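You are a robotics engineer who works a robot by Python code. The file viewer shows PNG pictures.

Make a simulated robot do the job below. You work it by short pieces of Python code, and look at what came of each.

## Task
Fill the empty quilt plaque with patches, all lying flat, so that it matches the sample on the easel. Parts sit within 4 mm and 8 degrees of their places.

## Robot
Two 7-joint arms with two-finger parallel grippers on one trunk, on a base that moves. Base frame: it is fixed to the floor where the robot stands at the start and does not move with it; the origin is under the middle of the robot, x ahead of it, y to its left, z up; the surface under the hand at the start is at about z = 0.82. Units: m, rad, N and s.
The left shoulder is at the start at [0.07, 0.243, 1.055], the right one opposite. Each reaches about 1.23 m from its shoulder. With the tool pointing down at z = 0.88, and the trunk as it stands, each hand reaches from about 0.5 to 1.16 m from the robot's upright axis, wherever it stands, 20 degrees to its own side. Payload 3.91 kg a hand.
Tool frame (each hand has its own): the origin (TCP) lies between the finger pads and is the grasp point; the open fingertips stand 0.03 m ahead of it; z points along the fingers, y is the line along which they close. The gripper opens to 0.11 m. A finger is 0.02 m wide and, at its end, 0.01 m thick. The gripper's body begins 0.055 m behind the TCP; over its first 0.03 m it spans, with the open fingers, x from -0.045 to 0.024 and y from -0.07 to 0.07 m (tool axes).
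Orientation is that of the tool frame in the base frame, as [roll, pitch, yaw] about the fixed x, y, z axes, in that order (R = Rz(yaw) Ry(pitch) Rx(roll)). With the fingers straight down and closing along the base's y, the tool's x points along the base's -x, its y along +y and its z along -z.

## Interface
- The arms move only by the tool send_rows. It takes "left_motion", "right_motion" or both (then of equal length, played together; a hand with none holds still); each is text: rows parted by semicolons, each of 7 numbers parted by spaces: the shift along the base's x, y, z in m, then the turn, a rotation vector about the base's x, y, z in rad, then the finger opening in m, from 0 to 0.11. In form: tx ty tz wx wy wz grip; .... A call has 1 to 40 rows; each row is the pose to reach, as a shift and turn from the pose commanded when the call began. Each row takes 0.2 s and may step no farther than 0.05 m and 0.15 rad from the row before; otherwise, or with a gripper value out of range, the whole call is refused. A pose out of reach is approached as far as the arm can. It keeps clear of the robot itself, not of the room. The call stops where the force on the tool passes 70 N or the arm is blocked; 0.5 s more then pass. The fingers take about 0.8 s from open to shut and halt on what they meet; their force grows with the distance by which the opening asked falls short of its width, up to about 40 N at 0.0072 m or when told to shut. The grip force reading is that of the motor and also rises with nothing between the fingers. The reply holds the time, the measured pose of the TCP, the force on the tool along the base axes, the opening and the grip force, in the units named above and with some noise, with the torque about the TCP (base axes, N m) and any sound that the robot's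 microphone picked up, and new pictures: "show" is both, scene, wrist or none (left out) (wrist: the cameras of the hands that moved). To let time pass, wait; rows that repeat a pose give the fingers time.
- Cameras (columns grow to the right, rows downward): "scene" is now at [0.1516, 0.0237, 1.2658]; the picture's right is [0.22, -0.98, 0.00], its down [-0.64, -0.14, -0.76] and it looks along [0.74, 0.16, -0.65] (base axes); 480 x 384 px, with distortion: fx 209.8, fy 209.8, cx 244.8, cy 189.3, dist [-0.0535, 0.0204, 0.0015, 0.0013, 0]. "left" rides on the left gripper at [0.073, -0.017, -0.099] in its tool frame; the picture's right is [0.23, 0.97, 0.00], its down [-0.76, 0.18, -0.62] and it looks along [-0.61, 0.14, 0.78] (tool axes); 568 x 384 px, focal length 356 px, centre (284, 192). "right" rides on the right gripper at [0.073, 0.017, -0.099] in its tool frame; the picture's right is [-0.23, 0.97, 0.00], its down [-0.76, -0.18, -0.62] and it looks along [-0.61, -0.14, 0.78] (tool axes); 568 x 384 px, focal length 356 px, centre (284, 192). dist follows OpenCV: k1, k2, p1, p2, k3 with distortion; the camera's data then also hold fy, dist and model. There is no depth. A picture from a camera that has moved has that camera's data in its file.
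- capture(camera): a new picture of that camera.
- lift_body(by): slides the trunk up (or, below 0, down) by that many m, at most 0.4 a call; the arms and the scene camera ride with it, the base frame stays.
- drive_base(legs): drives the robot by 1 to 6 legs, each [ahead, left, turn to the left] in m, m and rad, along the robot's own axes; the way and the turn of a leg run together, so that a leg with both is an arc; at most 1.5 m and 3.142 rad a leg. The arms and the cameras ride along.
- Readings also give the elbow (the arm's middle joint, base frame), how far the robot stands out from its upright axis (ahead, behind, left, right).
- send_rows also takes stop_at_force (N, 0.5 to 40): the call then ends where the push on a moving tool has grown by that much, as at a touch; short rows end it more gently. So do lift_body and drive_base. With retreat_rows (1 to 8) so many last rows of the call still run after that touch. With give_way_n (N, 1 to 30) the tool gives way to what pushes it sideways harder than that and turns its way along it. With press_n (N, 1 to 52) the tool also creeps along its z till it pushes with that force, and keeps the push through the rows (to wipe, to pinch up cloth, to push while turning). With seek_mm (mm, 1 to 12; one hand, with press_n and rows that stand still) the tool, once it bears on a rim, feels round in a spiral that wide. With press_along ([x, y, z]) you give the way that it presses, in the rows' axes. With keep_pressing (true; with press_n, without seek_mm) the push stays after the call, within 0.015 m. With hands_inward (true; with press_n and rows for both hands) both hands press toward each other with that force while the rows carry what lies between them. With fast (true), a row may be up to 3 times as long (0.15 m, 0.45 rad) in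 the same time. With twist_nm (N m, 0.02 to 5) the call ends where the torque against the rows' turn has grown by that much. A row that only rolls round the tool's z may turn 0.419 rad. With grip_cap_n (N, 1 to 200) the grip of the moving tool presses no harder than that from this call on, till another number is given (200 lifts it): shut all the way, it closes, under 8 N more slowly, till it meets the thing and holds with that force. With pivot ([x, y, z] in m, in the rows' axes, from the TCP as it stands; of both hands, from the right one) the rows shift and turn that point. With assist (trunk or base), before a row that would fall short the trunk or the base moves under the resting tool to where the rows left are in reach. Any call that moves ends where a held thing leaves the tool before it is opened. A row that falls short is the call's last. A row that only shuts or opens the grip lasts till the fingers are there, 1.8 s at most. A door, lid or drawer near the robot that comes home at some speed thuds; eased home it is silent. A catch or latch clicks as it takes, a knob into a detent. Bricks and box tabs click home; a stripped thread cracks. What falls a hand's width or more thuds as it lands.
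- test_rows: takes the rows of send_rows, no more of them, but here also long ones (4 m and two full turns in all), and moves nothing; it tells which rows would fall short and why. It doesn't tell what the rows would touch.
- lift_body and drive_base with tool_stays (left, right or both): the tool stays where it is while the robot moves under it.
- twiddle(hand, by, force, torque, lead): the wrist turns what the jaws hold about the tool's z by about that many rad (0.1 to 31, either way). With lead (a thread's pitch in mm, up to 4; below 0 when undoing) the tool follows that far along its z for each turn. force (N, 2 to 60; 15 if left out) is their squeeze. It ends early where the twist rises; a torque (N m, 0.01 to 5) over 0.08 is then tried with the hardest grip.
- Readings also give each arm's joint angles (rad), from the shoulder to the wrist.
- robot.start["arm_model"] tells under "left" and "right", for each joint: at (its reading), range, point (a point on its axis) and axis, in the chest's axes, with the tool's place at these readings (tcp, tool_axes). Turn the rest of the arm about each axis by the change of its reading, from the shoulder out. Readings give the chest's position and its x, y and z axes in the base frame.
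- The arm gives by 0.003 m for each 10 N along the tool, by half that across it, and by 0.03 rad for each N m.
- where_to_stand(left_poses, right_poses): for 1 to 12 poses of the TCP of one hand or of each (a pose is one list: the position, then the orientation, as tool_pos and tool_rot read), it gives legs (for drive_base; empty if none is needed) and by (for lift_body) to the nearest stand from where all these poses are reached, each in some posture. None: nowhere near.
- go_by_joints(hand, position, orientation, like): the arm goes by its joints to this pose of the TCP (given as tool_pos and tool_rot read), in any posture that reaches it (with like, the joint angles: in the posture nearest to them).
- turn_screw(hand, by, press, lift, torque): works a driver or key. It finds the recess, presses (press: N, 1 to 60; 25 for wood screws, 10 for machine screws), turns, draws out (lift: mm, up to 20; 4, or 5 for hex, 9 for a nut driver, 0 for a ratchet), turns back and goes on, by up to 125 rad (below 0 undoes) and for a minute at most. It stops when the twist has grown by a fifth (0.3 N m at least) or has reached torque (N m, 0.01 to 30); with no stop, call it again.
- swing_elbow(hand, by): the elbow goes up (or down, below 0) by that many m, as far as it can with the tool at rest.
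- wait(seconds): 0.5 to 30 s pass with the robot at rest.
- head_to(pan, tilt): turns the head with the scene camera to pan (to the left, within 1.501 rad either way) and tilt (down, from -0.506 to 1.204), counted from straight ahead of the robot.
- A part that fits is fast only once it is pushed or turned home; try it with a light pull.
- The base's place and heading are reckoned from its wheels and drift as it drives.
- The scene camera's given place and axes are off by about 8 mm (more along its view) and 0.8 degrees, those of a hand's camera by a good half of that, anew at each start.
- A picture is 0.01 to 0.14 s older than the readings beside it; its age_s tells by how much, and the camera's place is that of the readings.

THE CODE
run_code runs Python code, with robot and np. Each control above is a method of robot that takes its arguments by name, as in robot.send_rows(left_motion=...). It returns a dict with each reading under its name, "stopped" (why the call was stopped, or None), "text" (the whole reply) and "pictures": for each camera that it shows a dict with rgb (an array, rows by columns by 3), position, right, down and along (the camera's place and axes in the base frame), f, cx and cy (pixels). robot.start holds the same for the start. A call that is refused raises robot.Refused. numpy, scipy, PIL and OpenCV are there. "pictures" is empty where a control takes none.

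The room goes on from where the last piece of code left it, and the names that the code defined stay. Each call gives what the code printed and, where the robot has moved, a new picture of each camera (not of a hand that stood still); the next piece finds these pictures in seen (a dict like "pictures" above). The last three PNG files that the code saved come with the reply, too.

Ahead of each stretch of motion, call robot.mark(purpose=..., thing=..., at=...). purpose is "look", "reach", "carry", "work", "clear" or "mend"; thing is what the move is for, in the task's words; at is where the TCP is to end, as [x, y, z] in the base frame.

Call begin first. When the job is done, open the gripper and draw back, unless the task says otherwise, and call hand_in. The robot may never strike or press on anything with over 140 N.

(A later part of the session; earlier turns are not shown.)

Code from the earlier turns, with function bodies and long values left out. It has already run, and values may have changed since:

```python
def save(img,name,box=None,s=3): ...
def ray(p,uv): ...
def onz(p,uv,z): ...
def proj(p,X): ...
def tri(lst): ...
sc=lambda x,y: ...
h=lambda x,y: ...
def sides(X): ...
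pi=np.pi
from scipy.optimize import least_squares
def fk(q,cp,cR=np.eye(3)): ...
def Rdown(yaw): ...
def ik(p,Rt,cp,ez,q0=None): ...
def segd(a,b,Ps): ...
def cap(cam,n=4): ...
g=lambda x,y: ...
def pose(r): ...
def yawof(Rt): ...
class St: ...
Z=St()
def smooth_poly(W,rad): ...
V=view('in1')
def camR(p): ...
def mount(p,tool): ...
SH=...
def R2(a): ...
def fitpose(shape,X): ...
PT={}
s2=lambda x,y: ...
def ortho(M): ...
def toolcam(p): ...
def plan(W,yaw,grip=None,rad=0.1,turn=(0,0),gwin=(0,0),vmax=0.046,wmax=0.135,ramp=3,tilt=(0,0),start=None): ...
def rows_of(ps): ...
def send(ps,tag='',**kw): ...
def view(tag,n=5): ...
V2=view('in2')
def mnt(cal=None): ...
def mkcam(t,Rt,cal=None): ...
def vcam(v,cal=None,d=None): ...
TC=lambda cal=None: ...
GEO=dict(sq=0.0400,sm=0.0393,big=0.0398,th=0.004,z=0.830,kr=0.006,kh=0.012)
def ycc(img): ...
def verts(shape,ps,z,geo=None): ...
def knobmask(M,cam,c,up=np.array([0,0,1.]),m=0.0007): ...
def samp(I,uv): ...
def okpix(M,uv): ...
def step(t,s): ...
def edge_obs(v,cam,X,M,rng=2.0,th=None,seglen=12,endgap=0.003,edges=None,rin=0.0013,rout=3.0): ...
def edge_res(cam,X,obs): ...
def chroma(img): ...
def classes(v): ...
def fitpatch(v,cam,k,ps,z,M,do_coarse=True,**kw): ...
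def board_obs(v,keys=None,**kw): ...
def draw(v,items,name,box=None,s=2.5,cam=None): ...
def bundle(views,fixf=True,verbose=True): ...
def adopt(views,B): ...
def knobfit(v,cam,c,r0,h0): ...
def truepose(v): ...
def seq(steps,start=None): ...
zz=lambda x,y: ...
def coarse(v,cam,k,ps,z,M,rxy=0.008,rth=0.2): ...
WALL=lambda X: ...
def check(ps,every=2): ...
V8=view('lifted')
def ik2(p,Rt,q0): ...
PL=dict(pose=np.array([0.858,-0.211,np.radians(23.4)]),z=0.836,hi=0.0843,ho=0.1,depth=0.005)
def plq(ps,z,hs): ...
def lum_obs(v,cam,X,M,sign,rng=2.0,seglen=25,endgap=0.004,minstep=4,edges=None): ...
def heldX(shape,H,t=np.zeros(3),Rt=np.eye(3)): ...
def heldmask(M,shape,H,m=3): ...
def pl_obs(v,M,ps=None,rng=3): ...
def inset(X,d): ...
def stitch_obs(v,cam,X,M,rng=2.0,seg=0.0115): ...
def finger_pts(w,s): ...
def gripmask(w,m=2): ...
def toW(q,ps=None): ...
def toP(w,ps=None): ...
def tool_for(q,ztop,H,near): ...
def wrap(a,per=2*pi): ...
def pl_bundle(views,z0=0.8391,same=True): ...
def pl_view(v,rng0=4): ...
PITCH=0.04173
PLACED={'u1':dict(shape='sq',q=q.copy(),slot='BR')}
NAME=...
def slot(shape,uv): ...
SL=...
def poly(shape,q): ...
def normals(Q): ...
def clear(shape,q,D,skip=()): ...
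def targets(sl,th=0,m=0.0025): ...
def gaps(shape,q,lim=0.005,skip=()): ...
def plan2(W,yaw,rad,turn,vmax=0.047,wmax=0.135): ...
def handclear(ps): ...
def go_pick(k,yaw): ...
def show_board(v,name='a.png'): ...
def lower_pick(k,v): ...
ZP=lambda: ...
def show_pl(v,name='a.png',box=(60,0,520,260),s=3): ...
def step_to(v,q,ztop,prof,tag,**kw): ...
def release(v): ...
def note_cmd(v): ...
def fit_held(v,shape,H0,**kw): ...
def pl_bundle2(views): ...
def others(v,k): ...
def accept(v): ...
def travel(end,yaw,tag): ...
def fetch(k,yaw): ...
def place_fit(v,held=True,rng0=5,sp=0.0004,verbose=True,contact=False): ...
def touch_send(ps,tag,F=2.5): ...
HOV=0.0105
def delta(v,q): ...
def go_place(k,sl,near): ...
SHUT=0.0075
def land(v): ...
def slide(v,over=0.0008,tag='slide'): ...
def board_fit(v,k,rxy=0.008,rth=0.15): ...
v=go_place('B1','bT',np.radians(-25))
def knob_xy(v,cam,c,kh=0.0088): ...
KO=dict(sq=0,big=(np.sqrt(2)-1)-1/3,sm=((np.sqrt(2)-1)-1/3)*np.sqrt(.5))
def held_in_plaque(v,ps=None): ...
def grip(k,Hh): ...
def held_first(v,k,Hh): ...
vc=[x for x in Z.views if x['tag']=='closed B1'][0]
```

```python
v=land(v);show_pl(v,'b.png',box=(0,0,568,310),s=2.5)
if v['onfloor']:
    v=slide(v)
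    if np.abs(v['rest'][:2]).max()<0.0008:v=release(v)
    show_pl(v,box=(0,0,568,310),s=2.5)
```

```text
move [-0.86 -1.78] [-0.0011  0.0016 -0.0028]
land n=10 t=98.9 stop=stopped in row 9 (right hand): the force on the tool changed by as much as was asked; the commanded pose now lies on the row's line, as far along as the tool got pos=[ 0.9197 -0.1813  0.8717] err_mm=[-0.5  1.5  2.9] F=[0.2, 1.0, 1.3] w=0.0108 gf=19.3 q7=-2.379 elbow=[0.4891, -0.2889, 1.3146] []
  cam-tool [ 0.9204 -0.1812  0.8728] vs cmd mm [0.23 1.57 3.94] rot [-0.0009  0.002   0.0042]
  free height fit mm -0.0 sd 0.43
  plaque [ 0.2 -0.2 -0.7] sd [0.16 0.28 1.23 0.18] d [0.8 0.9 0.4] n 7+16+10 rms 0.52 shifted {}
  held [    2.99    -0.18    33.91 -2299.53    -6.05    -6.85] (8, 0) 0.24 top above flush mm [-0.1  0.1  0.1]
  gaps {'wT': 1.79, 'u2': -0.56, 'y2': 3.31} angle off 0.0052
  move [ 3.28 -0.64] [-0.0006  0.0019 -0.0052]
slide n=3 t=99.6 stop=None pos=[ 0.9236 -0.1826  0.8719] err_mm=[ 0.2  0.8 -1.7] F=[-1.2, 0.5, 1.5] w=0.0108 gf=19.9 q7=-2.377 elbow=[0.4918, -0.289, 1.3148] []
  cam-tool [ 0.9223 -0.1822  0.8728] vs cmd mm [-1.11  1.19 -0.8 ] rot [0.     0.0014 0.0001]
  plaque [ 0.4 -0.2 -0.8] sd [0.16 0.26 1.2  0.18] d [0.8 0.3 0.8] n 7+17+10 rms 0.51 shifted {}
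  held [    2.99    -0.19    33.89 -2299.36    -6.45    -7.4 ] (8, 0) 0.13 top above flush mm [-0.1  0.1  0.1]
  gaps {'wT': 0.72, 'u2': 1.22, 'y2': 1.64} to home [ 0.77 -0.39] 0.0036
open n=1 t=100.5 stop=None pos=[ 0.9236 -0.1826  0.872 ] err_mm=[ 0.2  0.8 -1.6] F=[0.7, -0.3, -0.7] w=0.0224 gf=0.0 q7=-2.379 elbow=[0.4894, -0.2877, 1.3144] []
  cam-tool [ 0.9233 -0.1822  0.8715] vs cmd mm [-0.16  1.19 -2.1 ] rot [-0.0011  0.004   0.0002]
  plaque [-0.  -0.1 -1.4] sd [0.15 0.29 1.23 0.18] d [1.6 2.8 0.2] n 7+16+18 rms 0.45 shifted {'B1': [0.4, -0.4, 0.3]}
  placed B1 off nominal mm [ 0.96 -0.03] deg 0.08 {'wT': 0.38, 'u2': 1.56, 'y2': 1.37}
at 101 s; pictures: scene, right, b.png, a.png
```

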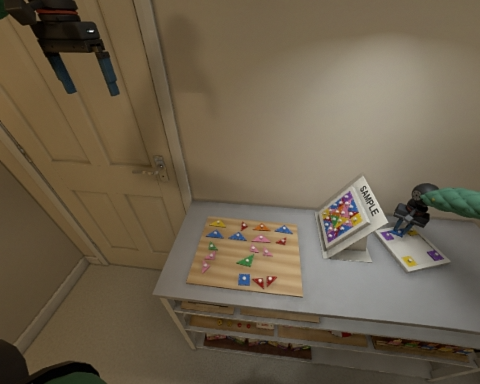

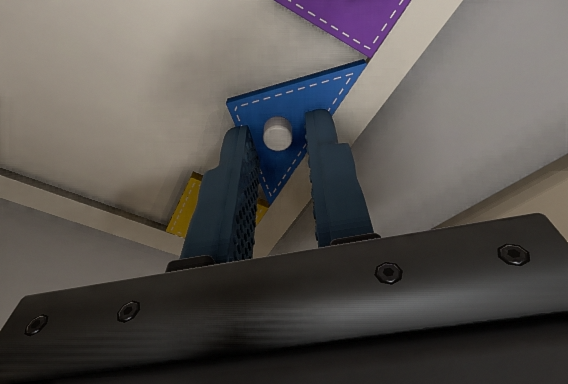

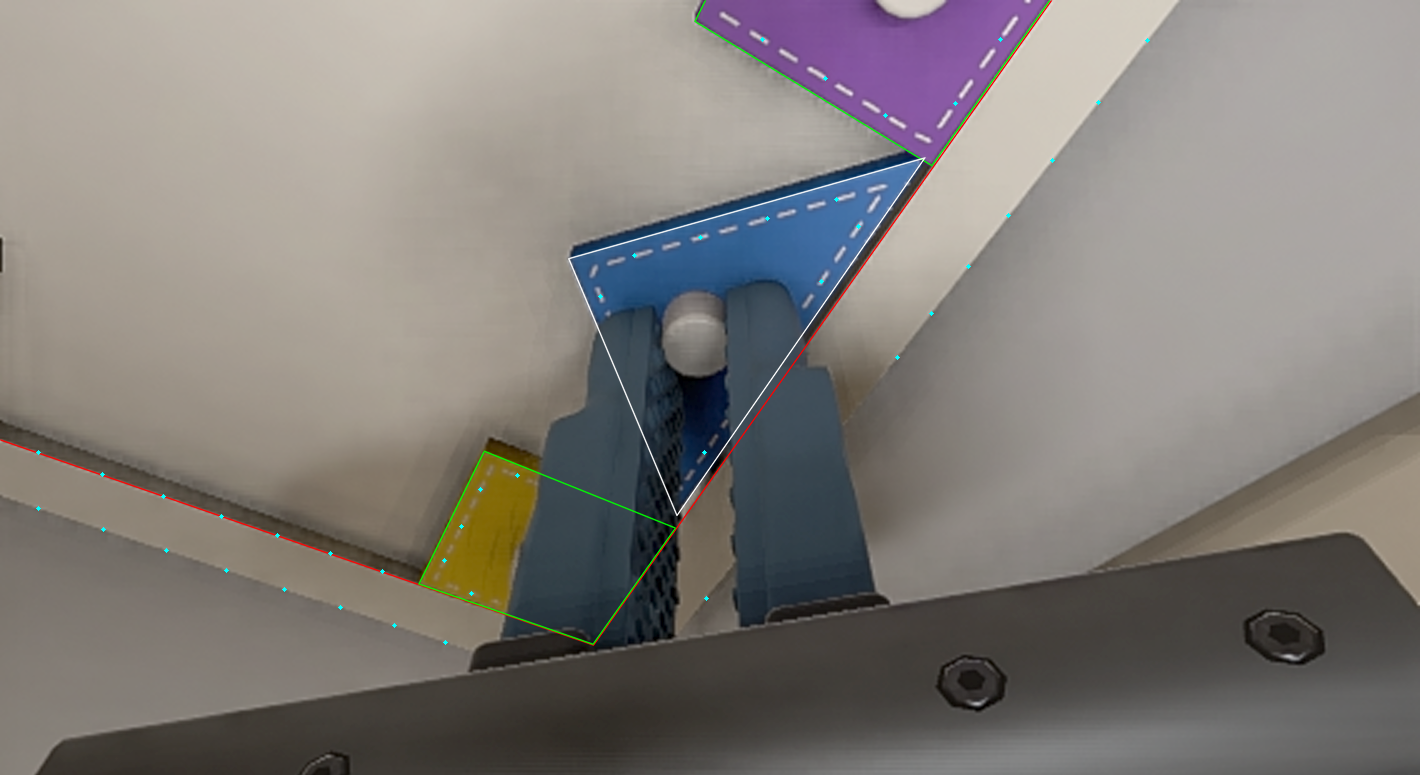

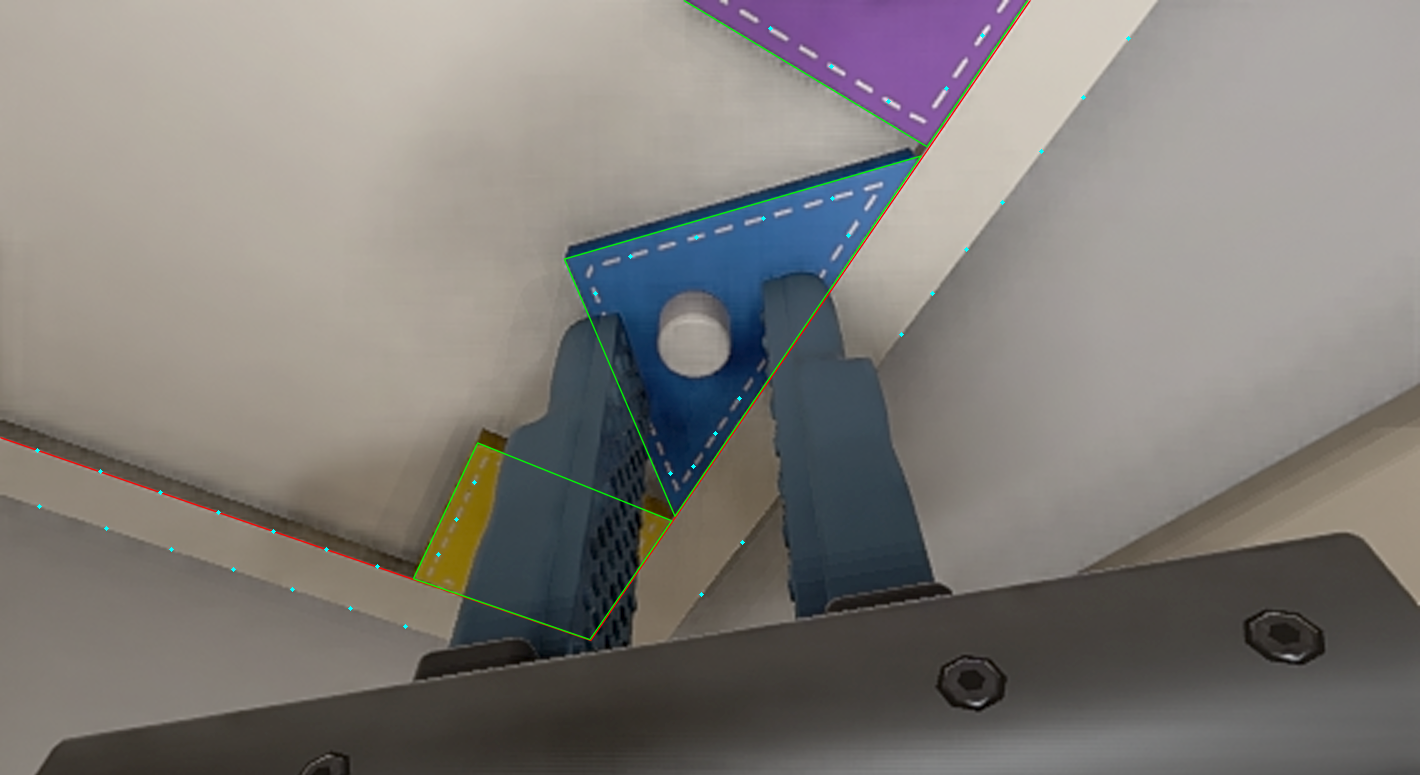

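```python
PFIX=np.array([0.858,-0.2074,0.408])
def armoff(v):
    p,Rc=v['cmd'];w=toW(v['hq'],PFIX);c=p+Rc@v['H'][:3]
    return np.r_[w[:2]-c[:2],v['hz']-c[2],wrap(w[2]-yawof(Rc)-v['H'][3])]
for v_ in Z.views:
    if 'hq' in v_:print(f"{v_['tag']:10s}",np.round(armoff(v_)*1e3,1),'reported',np.round(((toolcam(v_)[0]+v_['tool'][0])/2-v_['cmd'][0])*1e3,1),'pp',np.round((v_['pp']-PFIX)*1e3,1))
for tag,p_,r_ in Z.log[-22:]:print(f"{tag:10s}",r_['time_s'],r_['chest position'],r_['chest axes'][2])
```

```text
hover TL   [ 0.1  2.8 -0.1  1.6] reported [ 0.   2.1 -0.6] pp [-0.6  0.3 -2. ]
land TL    [0.2 1.8 1.5 3.5] reported [0.2 0.9 0.5] pp [ 0.1 -0.7 -3.4]
slide TL   [-0.6  0.3  2.  -3.8] reported [-0.4  0.3  0.7] pp [ 0.5  0.7 -1.3]
hover TR   [ 0.4  2.4 -2.5 -2.9] reported [-0.3  2.4 -2.6] pp [-0.3  0.3 -0.5]
land TR    [ 0.8  1.6 -1.1 -6.5] reported [-1.1  1.6 -1.3] pp [-1.6  0.2  0.5]
slide TR   [ 0.6  1.4 -0.4 -1.6] reported [-0.4  1.  -0.3] pp [-0.4  0.1 -0.6]
low TR     [ 0.1  1.9  2.4 -1.5] reported [-0.7  1.4  2.5] pp [-0.8  0.3 -0.4]
hover BL   [ 0.6  1.  -0.2 -6.1] reported [ 0.6  0.9 -0.5] pp [-0.2  0.8  0.6]
land BL    [ 0.   1.6  3.8 -4.1] reported [0.1 0.9 3.4] pp [ 0.5 -0.1  0.6]
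slide BL   [ 1.   1.3 -0.1 -1.9] reported [ 0.4  1.7 -0.5] pp [-0.1  0.8  0.8]
hover bT   [ 0.4  0.2 -0.6  1. ] reported [ 0.3 -0.6 -1.4] pp [ 0.3 -0.8  1.8]
land bT    [0.1 2.1 4.8 3.7] reported [-0.1  1.5  3.4] pp [ 0.  -0.6  0.5]
slide bT   [-1.5  1.8  0.  -0.1] reported [-0.5  1.  -1.2] pp [ 0.3 -0.6  0.1]
to y2      54.6 [0.0723, 0.3627, 1.3648] [0.0085, 0.0029, 1.0]
down       55.9 [0.0723, 0.3624, 1.3648] [0.0085, 0.0027, 1.0]
close      56.4 [0.0722, 0.3625, 1.3648] [0.0084, 0.0027, 1.0]
carry y2   61.5 [0.0722, 0.3583, 1.3677] [0.0087, 0.0002, 1.0]
land       63.4 [0.0719, 0.3582, 1.3678] [0.0085, 0.0002, 1.0]
slide      64.5 [0.0718, 0.3581, 1.3678] [0.0085, 0.0001, 1.0]
low        65.8 [0.0718, 0.3582, 1.3677] [0.0085, 0.0001, 1.0]
open       66.5 [0.072, 0.3583, 1.3678] [0.0086, 0.0002, 1.0]
to y1      72.8 [0.0729, 0.3659, 1.3682] [0.0086, 0.0044, 1.0]
down       74.1 [0.073, 0.366, 1.3683] [0.0086, 0.0045, 1.0]
close      74.8 [0.073, 0.366, 1.3682] [0.0086, 0.0045, 1.0]
carry y1   80.5 [0.0716, 0.3583, 1.3673] [0.0074, 0.0, 1.0]
land       82.8 [0.0717, 0.3584, 1.3673] [0.0075, 0.0, 1.0]
slide      83.4 [0.0718, 0.3583, 1.3673] [0.0076, -0.0001, 1.0]
open       84.4 [0.0716, 0.3583, 1.3673] [0.0075, 0.0, 1.0]
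to B1      89.2 [0.0721, 0.3626, 1.3698] [0.0083, 0.0029, 1.0]
down       90.5 [0.0721, 0.3626, 1.3698] [0.0083, 0.0028, 1.0]
close      91.3 [0.072, 0.3627, 1.3698] [0.0082, 0.0029, 1.0]
carry B1   96.7 [0.073, 0.3584, 1.3695] [0.0084, 0.0003, 1.0]
land       98.9 [0.0731, 0.3585, 1.3695] [0.0085, 0.0004, 1.0]
slide      99.6 [0.0727, 0.3586, 1.3695] [0.0082, 0.0005, 1.0]
open       100.5 [0.073, 0.3585, 1.3695] [0.0085, 0.0003, 1.0]
at 101 s; pictures: none, as the robot has not moved
```

```python
Z.OFF=np.array([0.00025,0.0018,-0.0007,-0.001])
def go_place(k,sl,near):
    shape=PT[k]['shape'];Z.sl,Z.th=sl,0;hm,ld=targets(sl,0)
    keep=PL['pose'];PL['pose']=PFIX;tp,yw=tool_for(ld,ZP()+HOV,Z.H,near);PL['pose']=keep
    print('  home off',np.round((hm-SL[sl]['q'])[:2]*1e3,1),gaps(shape,hm),'land',gaps(shape,ld),'yaw',np.degrees(yw).round(1))
    robot.mark(purpose="carry",thing=NAME[k[0]]+" patch",at=(tp-[0,0,HOV]).tolist())
    r=travel(tp-Z.OFF[:3],yw-Z.OFF[3],'carry '+k);assert r['right_width']>0.009
    v=view('hover '+sl);place_fit(v);e=armoff(v);Z.OFF[2]=0.7*Z.OFF[2]+0.3*e[2]
    print('  gaps',gaps(shape,v['hq']),'angle off',round(wrap(v['hq'][2]-hm[2]),4),'arm offset',np.round(e*1e3,1));return v
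def land(v,trust=0.75):
    accept(v);hm,ld=targets(Z.sl,Z.th);e=armoff(v)-Z.OFF;assert np.abs(e[:2]).max()<0.003,('offset changed',e)
    d,w=delta(v,ld+np.r_[R2(-PFIX[2])@e[:2]*trust,0.4*e[3]]);hh=v['hz']-ZP();assert hh>0.004
    zs=[max(hh-0.0085,0.0005),max(hh-0.0065,0.001),max(hh-0.0045,0.0015)]+[hh+x for x in(-.0025,-.001,.0003,.0016,.0029,.0042,.0055)]
    r,v2=touch_send(seq([(np.r_[d*a,-z],w*a,Z.grip) for a,z in zip([.75]+[1]*9,zs)]),'land')
    place_fit(v2,verbose=False);free=v2['hz']-ZP();print('  free height fit mm',round(free*1e3,1),'sd',round(v2['sd_'][3]*1e3,2))
    place_fit(v2,contact=free<0.0022);e=armoff(v2);print('  gaps',gaps(PT[Z.k]['shape'],v2['hq']),'angle off',round(wrap(v2['hq'][2]-ld[2]),4),'arm offset',np.round(e*1e3,1))
    v2['onfloor']=bool(r['stopped']) and free<0.0022
    if v2['onfloor']:Z.OFF[[0,1,3]]=0.7*Z.OFF[[0,1,3]]+0.3*e[[0,1,3]]
    return v2
FULL=dict(box=(0,0,568,310),s=2.5)
def put(v,tol=0.0009,over=0.0009):
    v=land(v)
    if v['onfloor']:
        v=slide(v,over)
        if np.abs(v['rest'][:2]).max()<tol:v=release(v)
        else:print('NOT RELEASED')
    else:print('NOT ON FLOOR')
    show_pl(v,'c.png',**FULL);return v
def sane(v):
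    e=armoff(v)-Z.OFF;return np.abs(e[:2]).max()<0.003 and v['rms']<1.2 and len(v['ho'])>=6
v=fetch('B4',-48)
v=go_place('B4','bB',np.radians(-25));show_pl(v,**FULL)
```

```text
clear fore,upper,wrist,body,cam,wall,q4,q7 [0.071 0.145 0.062 0.048 0.058 0.135 0.264 0.629] end elbow [ 0.621 -0.1    1.232]
  via [array([ 0.6 , -0.09]), array([0.59, 0.16])] 0.9
to B4 n=24 t=106.4 stop=None pos=[0.8415 0.323  0.8838] err_mm=[-0.7  2.5 -0.7] F=[-0.9, -0.6, 0.9] w=0.0224 gf=0.0 q7=-1.121 elbow=[0.6264, -0.0896, 1.281] []
  cam-tool [0.8428 0.3214 0.8827] vs cmd mm [ 0.59  0.87 -1.88] rot [-0.0077  0.0015  0.0004]
  B4: moved [-0.3 -1.7  0. ] dz 1.28 n=9+22 rms 0.49 in tool [ 0.23 -0.09 52.75]
down n=4 t=107.6 stop=None pos=[0.8426 0.3211 0.8637] err_mm=[ 0.7  0.9 -2.3] F=[0.0, -0.2, -0.2] w=0.0224 gf=0.0 q7=-1.126 elbow=[0.6274, -0.0849, 1.2698] []
  cam-tool [0.843  0.3205 0.8653] vs cmd mm [ 1.08  0.23 -0.69] rot [-0.006   0.0027  0.0004]
  B4: moved [ 0.3 -0.1 -0. ] dz 0.03 n=7+18 rms 0.36 in tool [ 0.64  0.43 34.14]
close n=1 t=108.3 stop=None pos=[0.8427 0.3216 0.8641] err_mm=[ 0.8  1.4 -1.9] F=[-0.6, 0.8, 1.0] w=0.0107 gf=20.1 q7=-1.121 elbow=[0.6255, -0.0853, 1.2741] []
  cam-tool [0.8418 0.3218 0.8655] vs cmd mm [-0.15  1.56 -0.45] rot [-0.0066 -0.0055 -0.0001]
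  held [  0.23  -0.28  34.13 849.35  -0.16   0.36] [0.11 0.05 0.24 1.67 5.91 4.98] (6, 1) 0.22
  home off [-1.3  0. ] {'wB': 0.1, 'u1': 1.52, 'y1': 1.85} land {'wB': 2.5, 'u1': 1.55, 'y1': 1.55} yaw -25.3
  clear fore,upper,wrist,body,cam,wall,q4,q7 [0.077 0.151 0.065 0.046 0.101 0.135 0.257 0.66 ] end elbow [ 0.342 -0.368  1.232]
  via [array([0.59, 0.16]), array([ 0.6 , -0.04])] 0.82
carry B4 n=22 t=113.6 stop=None pos=[ 0.7964 -0.2332  0.8852] err_mm=[-1.8  1.4  0.2] F=[0.4, 0.0, 0.3] w=0.0107 gf=19.2 q7=-2.297 elbow=[0.3789, -0.3604, 1.3412] []
  cam-tool [ 0.7978 -0.2348  0.8861] vs cmd mm [-0.42 -0.17  1.08] rot [-0.0032 -0.0009 -0.0038]
  plaque [ 0.2 -0.2 -2.1] sd [0.11 0.11 0.87 0.19] d [-0.8  0.4  1. ] n 2+13+18 rms 0.49 shifted {'u2': [-0.1, 0.4, -0.0], 'B1': [-0.0, 0.4, 0.1]}
  held [  0.26  -0.26  34.12 849.9   -0.32   0.82] (6, 1) 0.34 top above flush mm [11.4 11.4 11.5]
  gaps {'wB': 1.16, 'u1': 0.61, 'y1': 2.48} angle off -0.0002 arm offset [-0.6  0.4  0.2 -1.8]
at 114 s; pictures: scene, right, b.png, a.png
```

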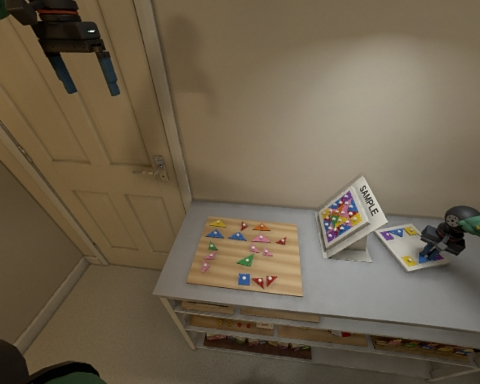

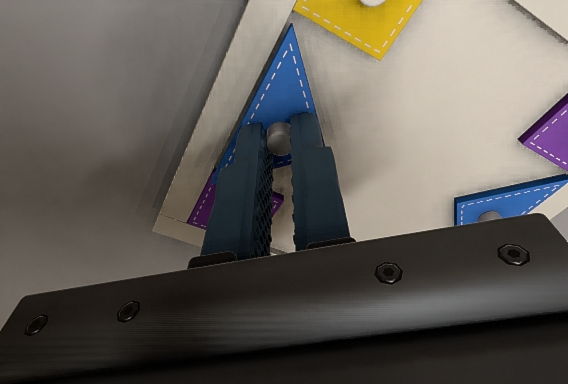

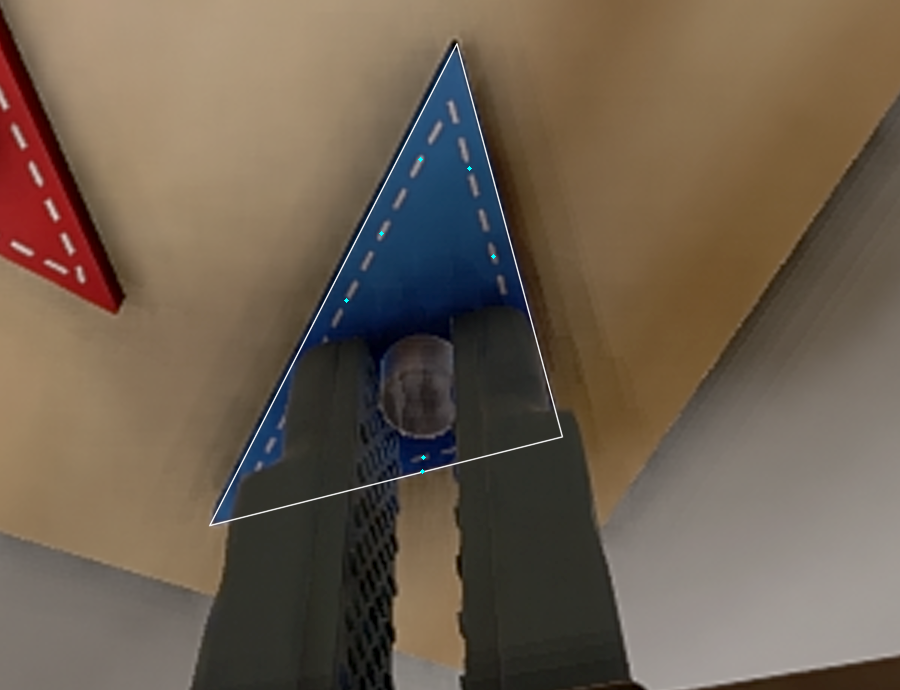

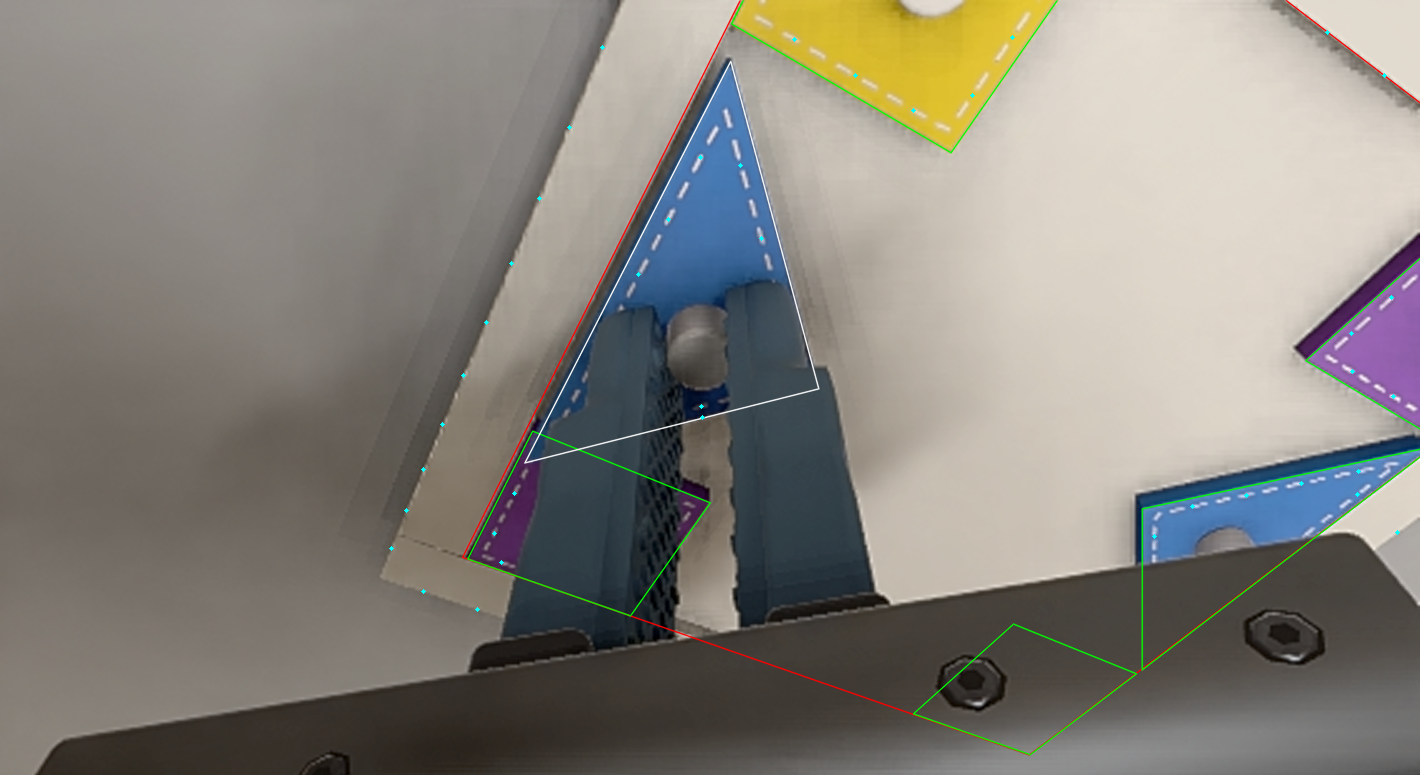

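```python
v=put(v)
```

```text
move [0.25 0.2 ] [ 0.0009 -0.0003 -0.0001]
land n=10 t=115.6 stop=stopped in row 8 (right hand): the force on the tool changed by as much as was asked; the commanded pose now lies on the row's line, as far along as the tool got pos=[ 0.7982 -0.234   0.8734] err_mm=[-0.3  0.4  5.3] F=[0.5, -0.3, -1.0] w=0.0107 gf=20.5 q7=-2.297 elbow=[0.3864, -0.3619, 1.3384] []
  cam-tool [ 0.7986 -0.2329  0.8737] vs cmd mm [0.16 1.47 5.61] rot [-0.0024  0.     -0.0039]
  free height fit mm -0.2 sd 0.18
  plaque [ 0.1 -0.2 -1.1] sd [0.09 0.08 0.7  0.14] d [-0.  -0.1  1.3] n 2+12+14 rms 0.24 shifted {}
  held [  0.28  -0.25  34.06 849.67  -0.24   0.23] (6, 0) 0.13 top above flush mm [-0.1 -0.1 -0. ]
  gaps {'wB': 2.64, 'u1': 2.22, 'y1': 0.8} angle off -0.0009 arm offset [-0.   2.1  5.6 -2.1]
  move [-2.88 -2.18] [ 0.0005 -0.0004  0.0009]
slide n=3 t=116.4 stop=None pos=[ 0.7965 -0.2342  0.8726] err_mm=[ 0.9  2.4 -0.3] F=[2.8, 0.5, -0.9] w=0.0107 gf=19.8 q7=-2.302 elbow=[0.3845, -0.3618, 1.3367] []
  cam-tool [ 0.7969 -0.2347  0.8728] vs cmd mm [ 1.31  1.91 -0.13] rot [-0.0046 -0.0033 -0.0027]
  plaque [-0.3  0.5 -2.1] sd [0.1  0.1  0.87 0.15] d [0.8 2.2 2.3] n 2+11+13 rms 0.79 shifted {}
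  held [  0.28  -0.24  34.06 850.15  -0.28   0.3 ] (6, 0) 0.06 top above flush mm [-0.2 -0.3 -0.2]
  gaps {'wB': 0.42, 'u1': 0.64, 'y1': 2.64} to home [-0.45  0.92] -0.003
NOT RELEASED
at 116 s; pictures: scene, right, c.png
```

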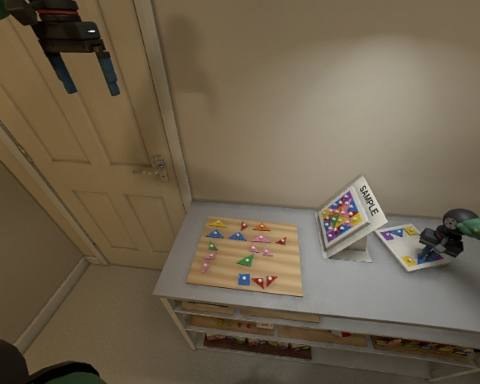

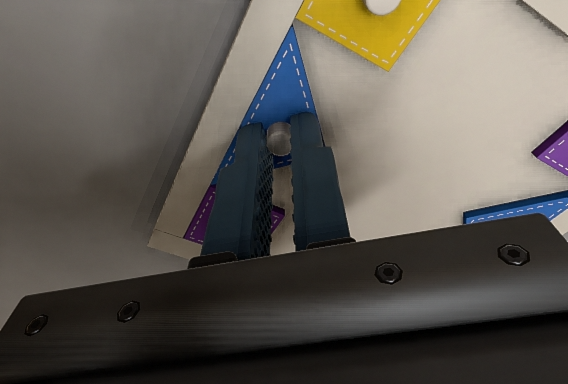

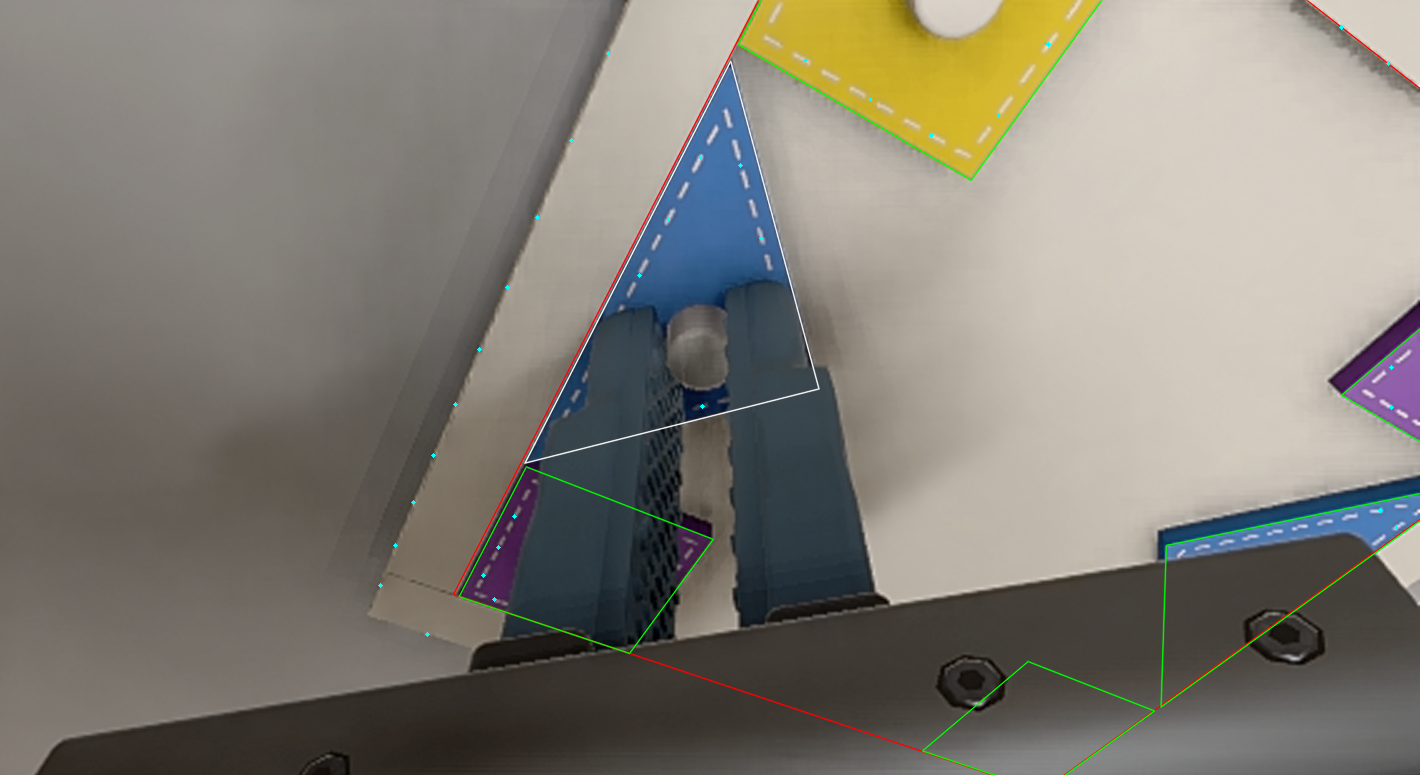

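```python
v=release(v)
def put(v,tol=0.0012,over=0.0007):
    v=land(v)
    if v['onfloor']:
        v=slide(v,over)
        if np.abs(v['rest'][:2]).max()<tol:v=release(v)
        else:print('NOT RELEASED')
    else:print('NOT ON FLOOR')
    show_pl(v,'c.png',**FULL);return v
v=fetch('B3',30)
v=go_place('B3','bL',np.radians(-40));show_pl(v,**FULL)
```

```text
open n=1 t=117.1 stop=None pos=[ 0.7948 -0.2351  0.874 ] err_mm=[-0.8  1.5  1.1] F=[-0.2, 0.7, 0.0] w=0.0228 gf=0.1 q7=-2.302 elbow=[0.3841, -0.3612, 1.3378] []
  cam-tool [ 0.7952 -0.235   0.8733] vs cmd mm [-0.41  1.57  0.43] rot [-0.0008 -0.0022 -0.0029]
  plaque [-0.2  0.8 -3.6] sd [0.09 0.1  0.88 0.19] d [-0.1  0.2  0.6] n 2+12+18 rms 1.12 shifted {}
  placed B4 off nominal mm [-0.96 -0.89] deg 0.28 {'wB': 0.23, 'u1': 0.89, 'y1': 2.34}
  clear fore,upper,wrist,body,cam,wall,q4,q7 [0.069 0.122 0.05  0.043 0.136 0.239 0.342 0.664] end elbow [0.668 0.147 1.232]
  via [array([ 0.64, -0.14]), array([0.63, 0.16])] 1.01
to B3 n=26 t=123.3 stop=None pos=[0.7526 0.6167 0.8844] err_mm=[ 0.4  2.  -0.3] F=[-0.2, -0.3, -0.1] w=0.0228 gf=0.1 q7=-2.185 elbow=[0.6616, 0.1548, 1.2687] []
  cam-tool [0.7535 0.6153 0.8855] vs cmd mm [1.26 0.53 0.75] rot [ 0.0004 -0.0007 -0.003 ]
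  B3: moved [ 0.7 -1.9 -0.1] dz 0.74 n=12+28 rms 0.40 in tool [ 0.29 -0.64 55.02]
   seen r1 [-2.8  0.8 -0.4] 0.08
down n=4 t=124.6 stop=None pos=[0.7519 0.616  0.8645] err_mm=[-0.4  1.9  0.6] F=[-0.5, 0.3, -0.1] w=0.0228 gf=0.1 q7=-2.19 elbow=[0.6595, 0.1554, 1.2537] []
  cam-tool [0.7521 0.6148 0.8662] vs cmd mm [-0.24  0.7   2.33] rot [-0.0005  0.0009 -0.0018]
  B3: moved [-0.8  0.2  0.1] dz -0.51 n=9+25 rms 0.56 in tool [-0.64 -0.31 34.53]
close n=1 t=125.5 stop=None pos=[0.752  0.6169 0.8649] err_mm=[-0.3  2.8  1. ] F=[0.4, 0.1, -1.1] w=0.0107 gf=20.2 q7=-2.192 elbow=[0.659, 0.1589, 1.257] []
  cam-tool [0.7519 0.6167 0.865 ] vs cmd mm [-0.43  2.6   1.14] rot [-0.0016  0.0004 -0.0002]
  held [  -0.85   -0.25   33.55 -410.83   -0.76   -2.08] [0.07 0.05 0.12 2.7  5.47 3.6 ] (11, 12) 0.52
  home off [0.  1.3] {'wL': 0.1, 'u2': 1.62, 'y1': 2.11} land {'wL': 2.5, 'u2': 1.81, 'y1': 1.9} yaw -43.1
  clear fore,upper,wrist,body,cam,wall,q4,q7 [0.078 0.124 0.067 0.052 0.045 0.212 0.318 0.807] end elbow [ 0.397 -0.342  1.232]
  via [array([ 0.58, -0.09])] 1.0
carry B3 n=26 t=131.8 stop=None pos=[ 0.8311 -0.1472  0.8844] err_mm=[-0.3  1.7  0.2] F=[-0.6, -0.2, -0.1] w=0.0107 gf=20.1 q7=-1.852 elbow=[0.4306, -0.3347, 1.3321] []
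  cam-tool [ 0.8315 -0.1486  0.8848] vs cmd mm [0.08 0.29 0.63] rot [-0.001  -0.001  -0.0035]
  plaque [ 0.7 -0.9  2.8] sd [0.07 0.04 0.38 0.04] d [ 0.1 -3.  -1.1] n 8+35+47 rms 0.42 shifted {'u1': [-0.4, 0.1, -0.6], 'y1': [0.3, 0.4, -0.2], 'B1': [-0.1, -0.3, 0.0], 'B4': [-0.0, 0.4, -0.3]}
  held [  -0.83   -0.23   33.6  -410.44   -1.38   -0.91] (10, 11) 0.35 top above flush mm [11.7 11.6 11.4]
  gaps {'wL': 2.75, 'u2': 2.68, 'y1': 1.03} angle off -0.0017 arm offset [-0.5  1.2  0.7 -3.4]
at 132 s; pictures: scene, right, b.png, a.png
```

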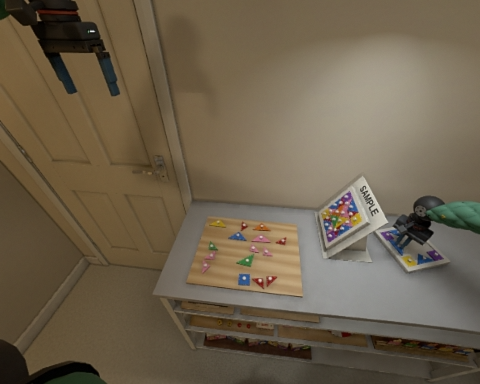

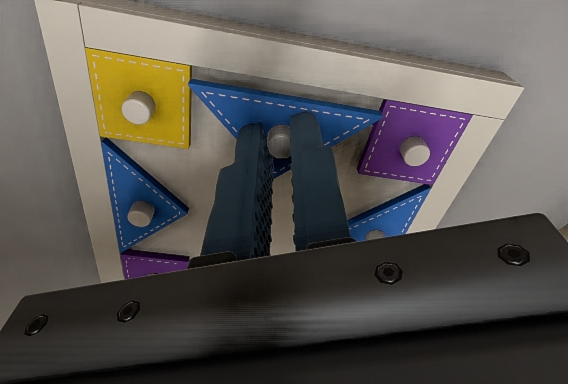

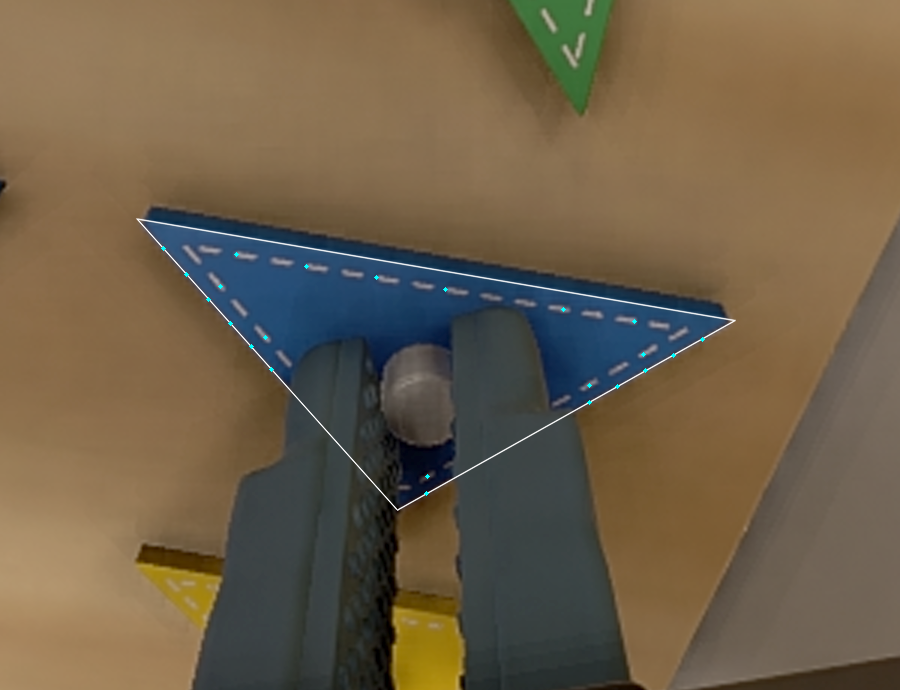

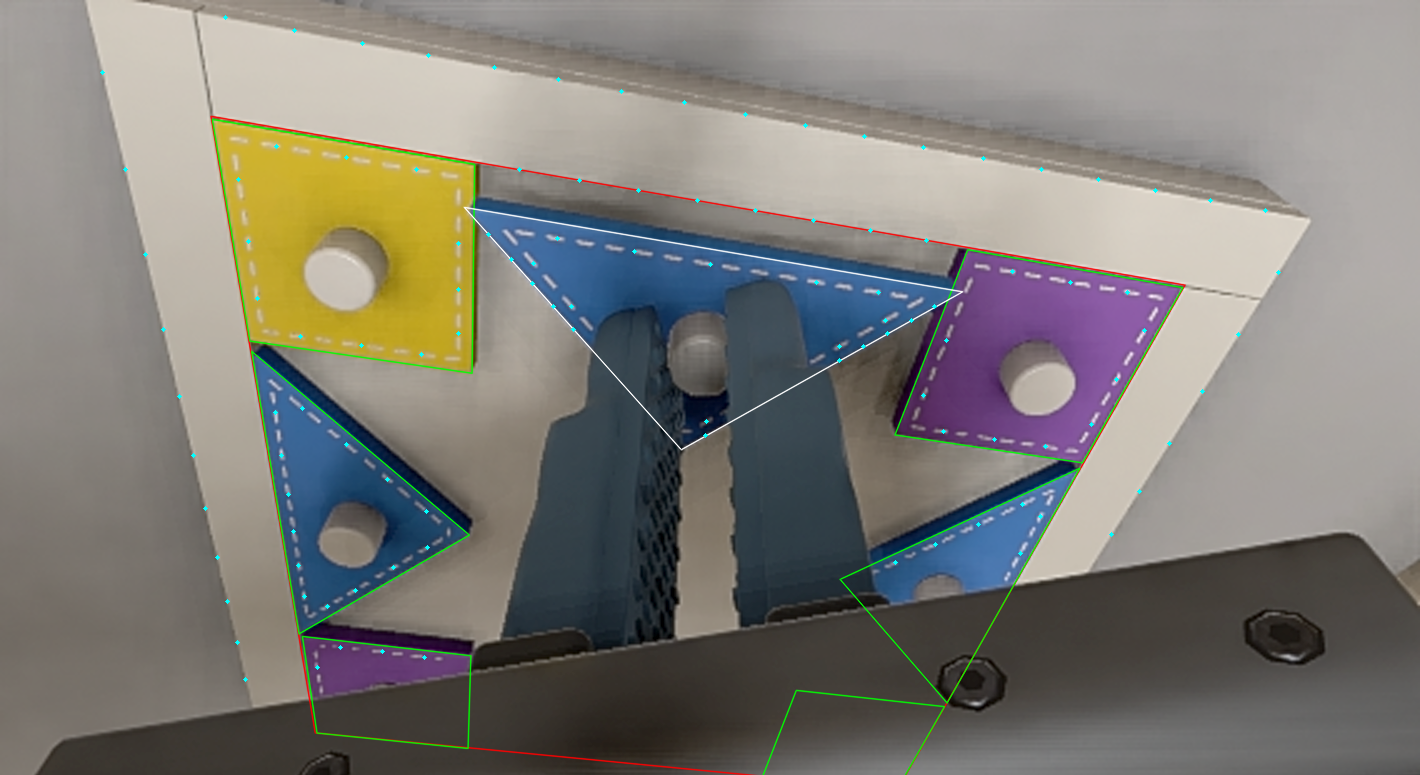

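```python
v=put(v);assert 'B3' in PLACED
v=fetch('B2',-140)
v=go_place('B2','bR',np.radians(-30));show_pl(v,**FULL)
```

```text
move [0.41 0.17] [0.0014 0.0014 0.0008]
land n=10 t=133.9 stop=stopped in row 8 (right hand): the force on the tool changed by as much as was asked; the commanded pose now lies on the row's line, as far along as the tool got pos=[ 0.8293 -0.1486  0.8727] err_mm=[-2.5  0.1  5.6] F=[0.0, -0.7, 1.4] w=0.0107 gf=20.1 q7=-1.857 elbow=[0.4355, -0.3284, 1.3262] []
  cam-tool [ 0.831  -0.147   0.8735] vs cmd mm [-0.77  1.74  6.42] rot [-0.0032 -0.0008 -0.0041]
  free height fit mm -0.3 sd 0.04
  plaque [-0.5  0.6  1.8] sd [0.06 0.03 0.34 0.04] d [-0.6 -2.3 -0.9] n 0+37+41 rms 0.42 shifted {}
  held [  -0.81   -0.25   33.58 -409.98   -1.59   -0.34] (11, 0) 0.17 top above flush mm [-0.3 -0.4 -0.4]
  gaps {'wL': 2.52, 'u2': 2.12, 'y1': 1.24} angle off -0.0008 arm offset [-0.4  1.5  5.9 -3.9]
  move [-0.77  3.06] [0.0013 0.0007 0.0008]
slide n=3 t=134.5 stop=None pos=[ 0.8309 -0.1459  0.8734] err_mm=[-0.1 -0.3  0.7] F=[0.5, -4.2, 1.1] w=0.0107 gf=19.6 q7=-1.85 elbow=[0.4375, -0.3325, 1.329] []
  cam-tool [ 0.8304 -0.1442  0.8722] vs cmd mm [-0.65  1.43 -0.48] rot [-0.006  -0.004  -0.0049]
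  plaque [-0.6  0.8  1.6] sd [0.06 0.03 0.36 0.04] d [ 0.8 -1.1  1.4] n 0+36+41 rms 0.40 shifted {}
  held [  -0.81   -0.25   33.58 -409.96   -1.72    0.1 ] (11, 0) 0.13 top above flush mm [-0.2 -0.4 -0.4]
  gaps {'wL': 0.26, 'u2': 1.58, 'y1': 1.83} to home [-0.1   0.21] 0.0012
open n=1 t=135.4 stop=None pos=[ 0.8295 -0.1433  0.8717] err_mm=[-1.5  2.3 -1. ] F=[0.1, 0.0, -0.9] w=0.0229 gf=0.0 q7=-1.847 elbow=[0.4359, -0.3321, 1.3263] []
  cam-tool [ 0.8313 -0.1423  0.8733] vs cmd mm [0.27 3.3  0.66] rot [-0.0068 -0.0037 -0.0039]
  plaque [0.6 0.9 1.4] sd [0.06 0.03 0.37 0.04] d [ 0.2 -2.4  0.9] n 0+36+49 rms 0.43 shifted {}
  placed B3 off nominal mm [0.1  1.27] deg 0.03 {'wL': 0.1, 'u2': 1.61, 'y1': 1.77}
  clear fore,upper,wrist,body,cam,wall,q4,q7 [0.101 0.108 0.089 0.05  0.054 0.075 0.264 1.111] end elbow [0.664 0.049 1.231]
  via [array([ 0.6 , -0.19]), array([0.59, 0.16])] 0.98
to B2 n=26 t=141.5 stop=None pos=[0.7603 0.5162 0.8822] err_mm=[-0.8  1.6 -1.8] F=[0.3, -0.1, -0.2] w=0.0229 gf=0.0 q7=0.733 elbow=[0.6469, 0.042, 1.2257] []
  cam-tool [0.7607 0.5153 0.8831] vs cmd mm [-0.33  0.75 -0.86] rot [-0.0059  0.0004 -0.002 ]
  B2: moved [-0.9 -0.8 -0. ] dz 0.41 n=8+20 rms 0.40 in tool [ 0.28  0.21 52.35]
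   seen P [-0.8 -1.1  0.1] 0.08
   seen p3 [-1.1 -0.3 -0.3] 0.04
   seen gs [ 4.3  0.  -0.1] 0.17
down n=4 t=142.7 stop=None pos=[0.7611 0.5141 0.8656] err_mm=[-0.3 -0.2 -0.2] F=[-0.1, 0.5, -0.1] w=0.0229 gf=0.1 q7=0.724 elbow=[0.6421, 0.0429, 1.2122] []
  cam-tool [0.7615 0.5152 0.8665] vs cmd mm [0.15 0.87 0.67] rot [-0.0056  0.0017 -0.0035]
  B2: moved [ 0.2  0.9 -0. ] dz -0.29 n=7+19 rms 0.46 in tool [ 0.47 -0.91 35.02]
close n=1 t=143.5 stop=None pos=[0.76   0.5146 0.864 ] err_mm=[-1.4  0.3 -1.8] F=[0.3, -1.1, -0.1] w=0.0105 gf=20.8 q7=0.723 elbow=[0.6437, 0.0461, 1.2133] []
  cam-tool [0.762  0.5153 0.8661] vs cmd mm [0.62 1.03 0.27] rot [-0.0075  0.0023 -0.0027]
  held [   0.23   -0.29   34.26 2505.71    4.91    1.05] [0.16 0.07 0.33 3.18 6.7  3.95] (8, 5) 0.8
  home off [ 0.  -1.3] {'wR': 0.1, 'u1': 1.39, 'y2': 1.62} land {'wR': 2.5, 'u1': 1.47, 'y2': 1.53} yaw -30.2
  clear fore,upper,wrist,body,cam,wall,q4,q7 [0.09  0.105 0.079 0.053 0.074 0.075 0.258 0.595] end elbow [ 0.413 -0.332  1.232]
  via [array([0.59, 0.16]), array([ 0.6 , -0.09])] 1.03
carry B2 n=27 t=149.8 stop=None pos=[ 0.8836 -0.2662  0.8842] err_mm=[-0.7  2.5 -0.3] F=[0.0, 0.1, -0.1] w=0.0104 gf=20.0 q7=-2.384 elbow=[0.4384, -0.329, 1.3217] []
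  cam-tool [ 0.8832 -0.2669  0.8846] vs cmd mm [-1.1   1.78  0.03] rot [-0.0032 -0.0037 -0.0037]
  plaque [-0.6 -0.5  1.5] sd [0.09 0.09 0.73 0.04] d [ 0.3 -0.9  1. ] n 0+22+34 rms 0.29 shifted {}
  held [   0.35   -0.28   34.12 2505.44    6.01    3.02] (8, 5) 0.46 top above flush mm [10.9 11.4 10.9]
  gaps {'wR': 2.74, 'u1': 0.88, 'y2': 2.11} angle off -0.0031 arm offset [-0.5  1.8  0.4 -4.9]
at 150 s; pictures: scene, right, c.png, b.png, a.png
```

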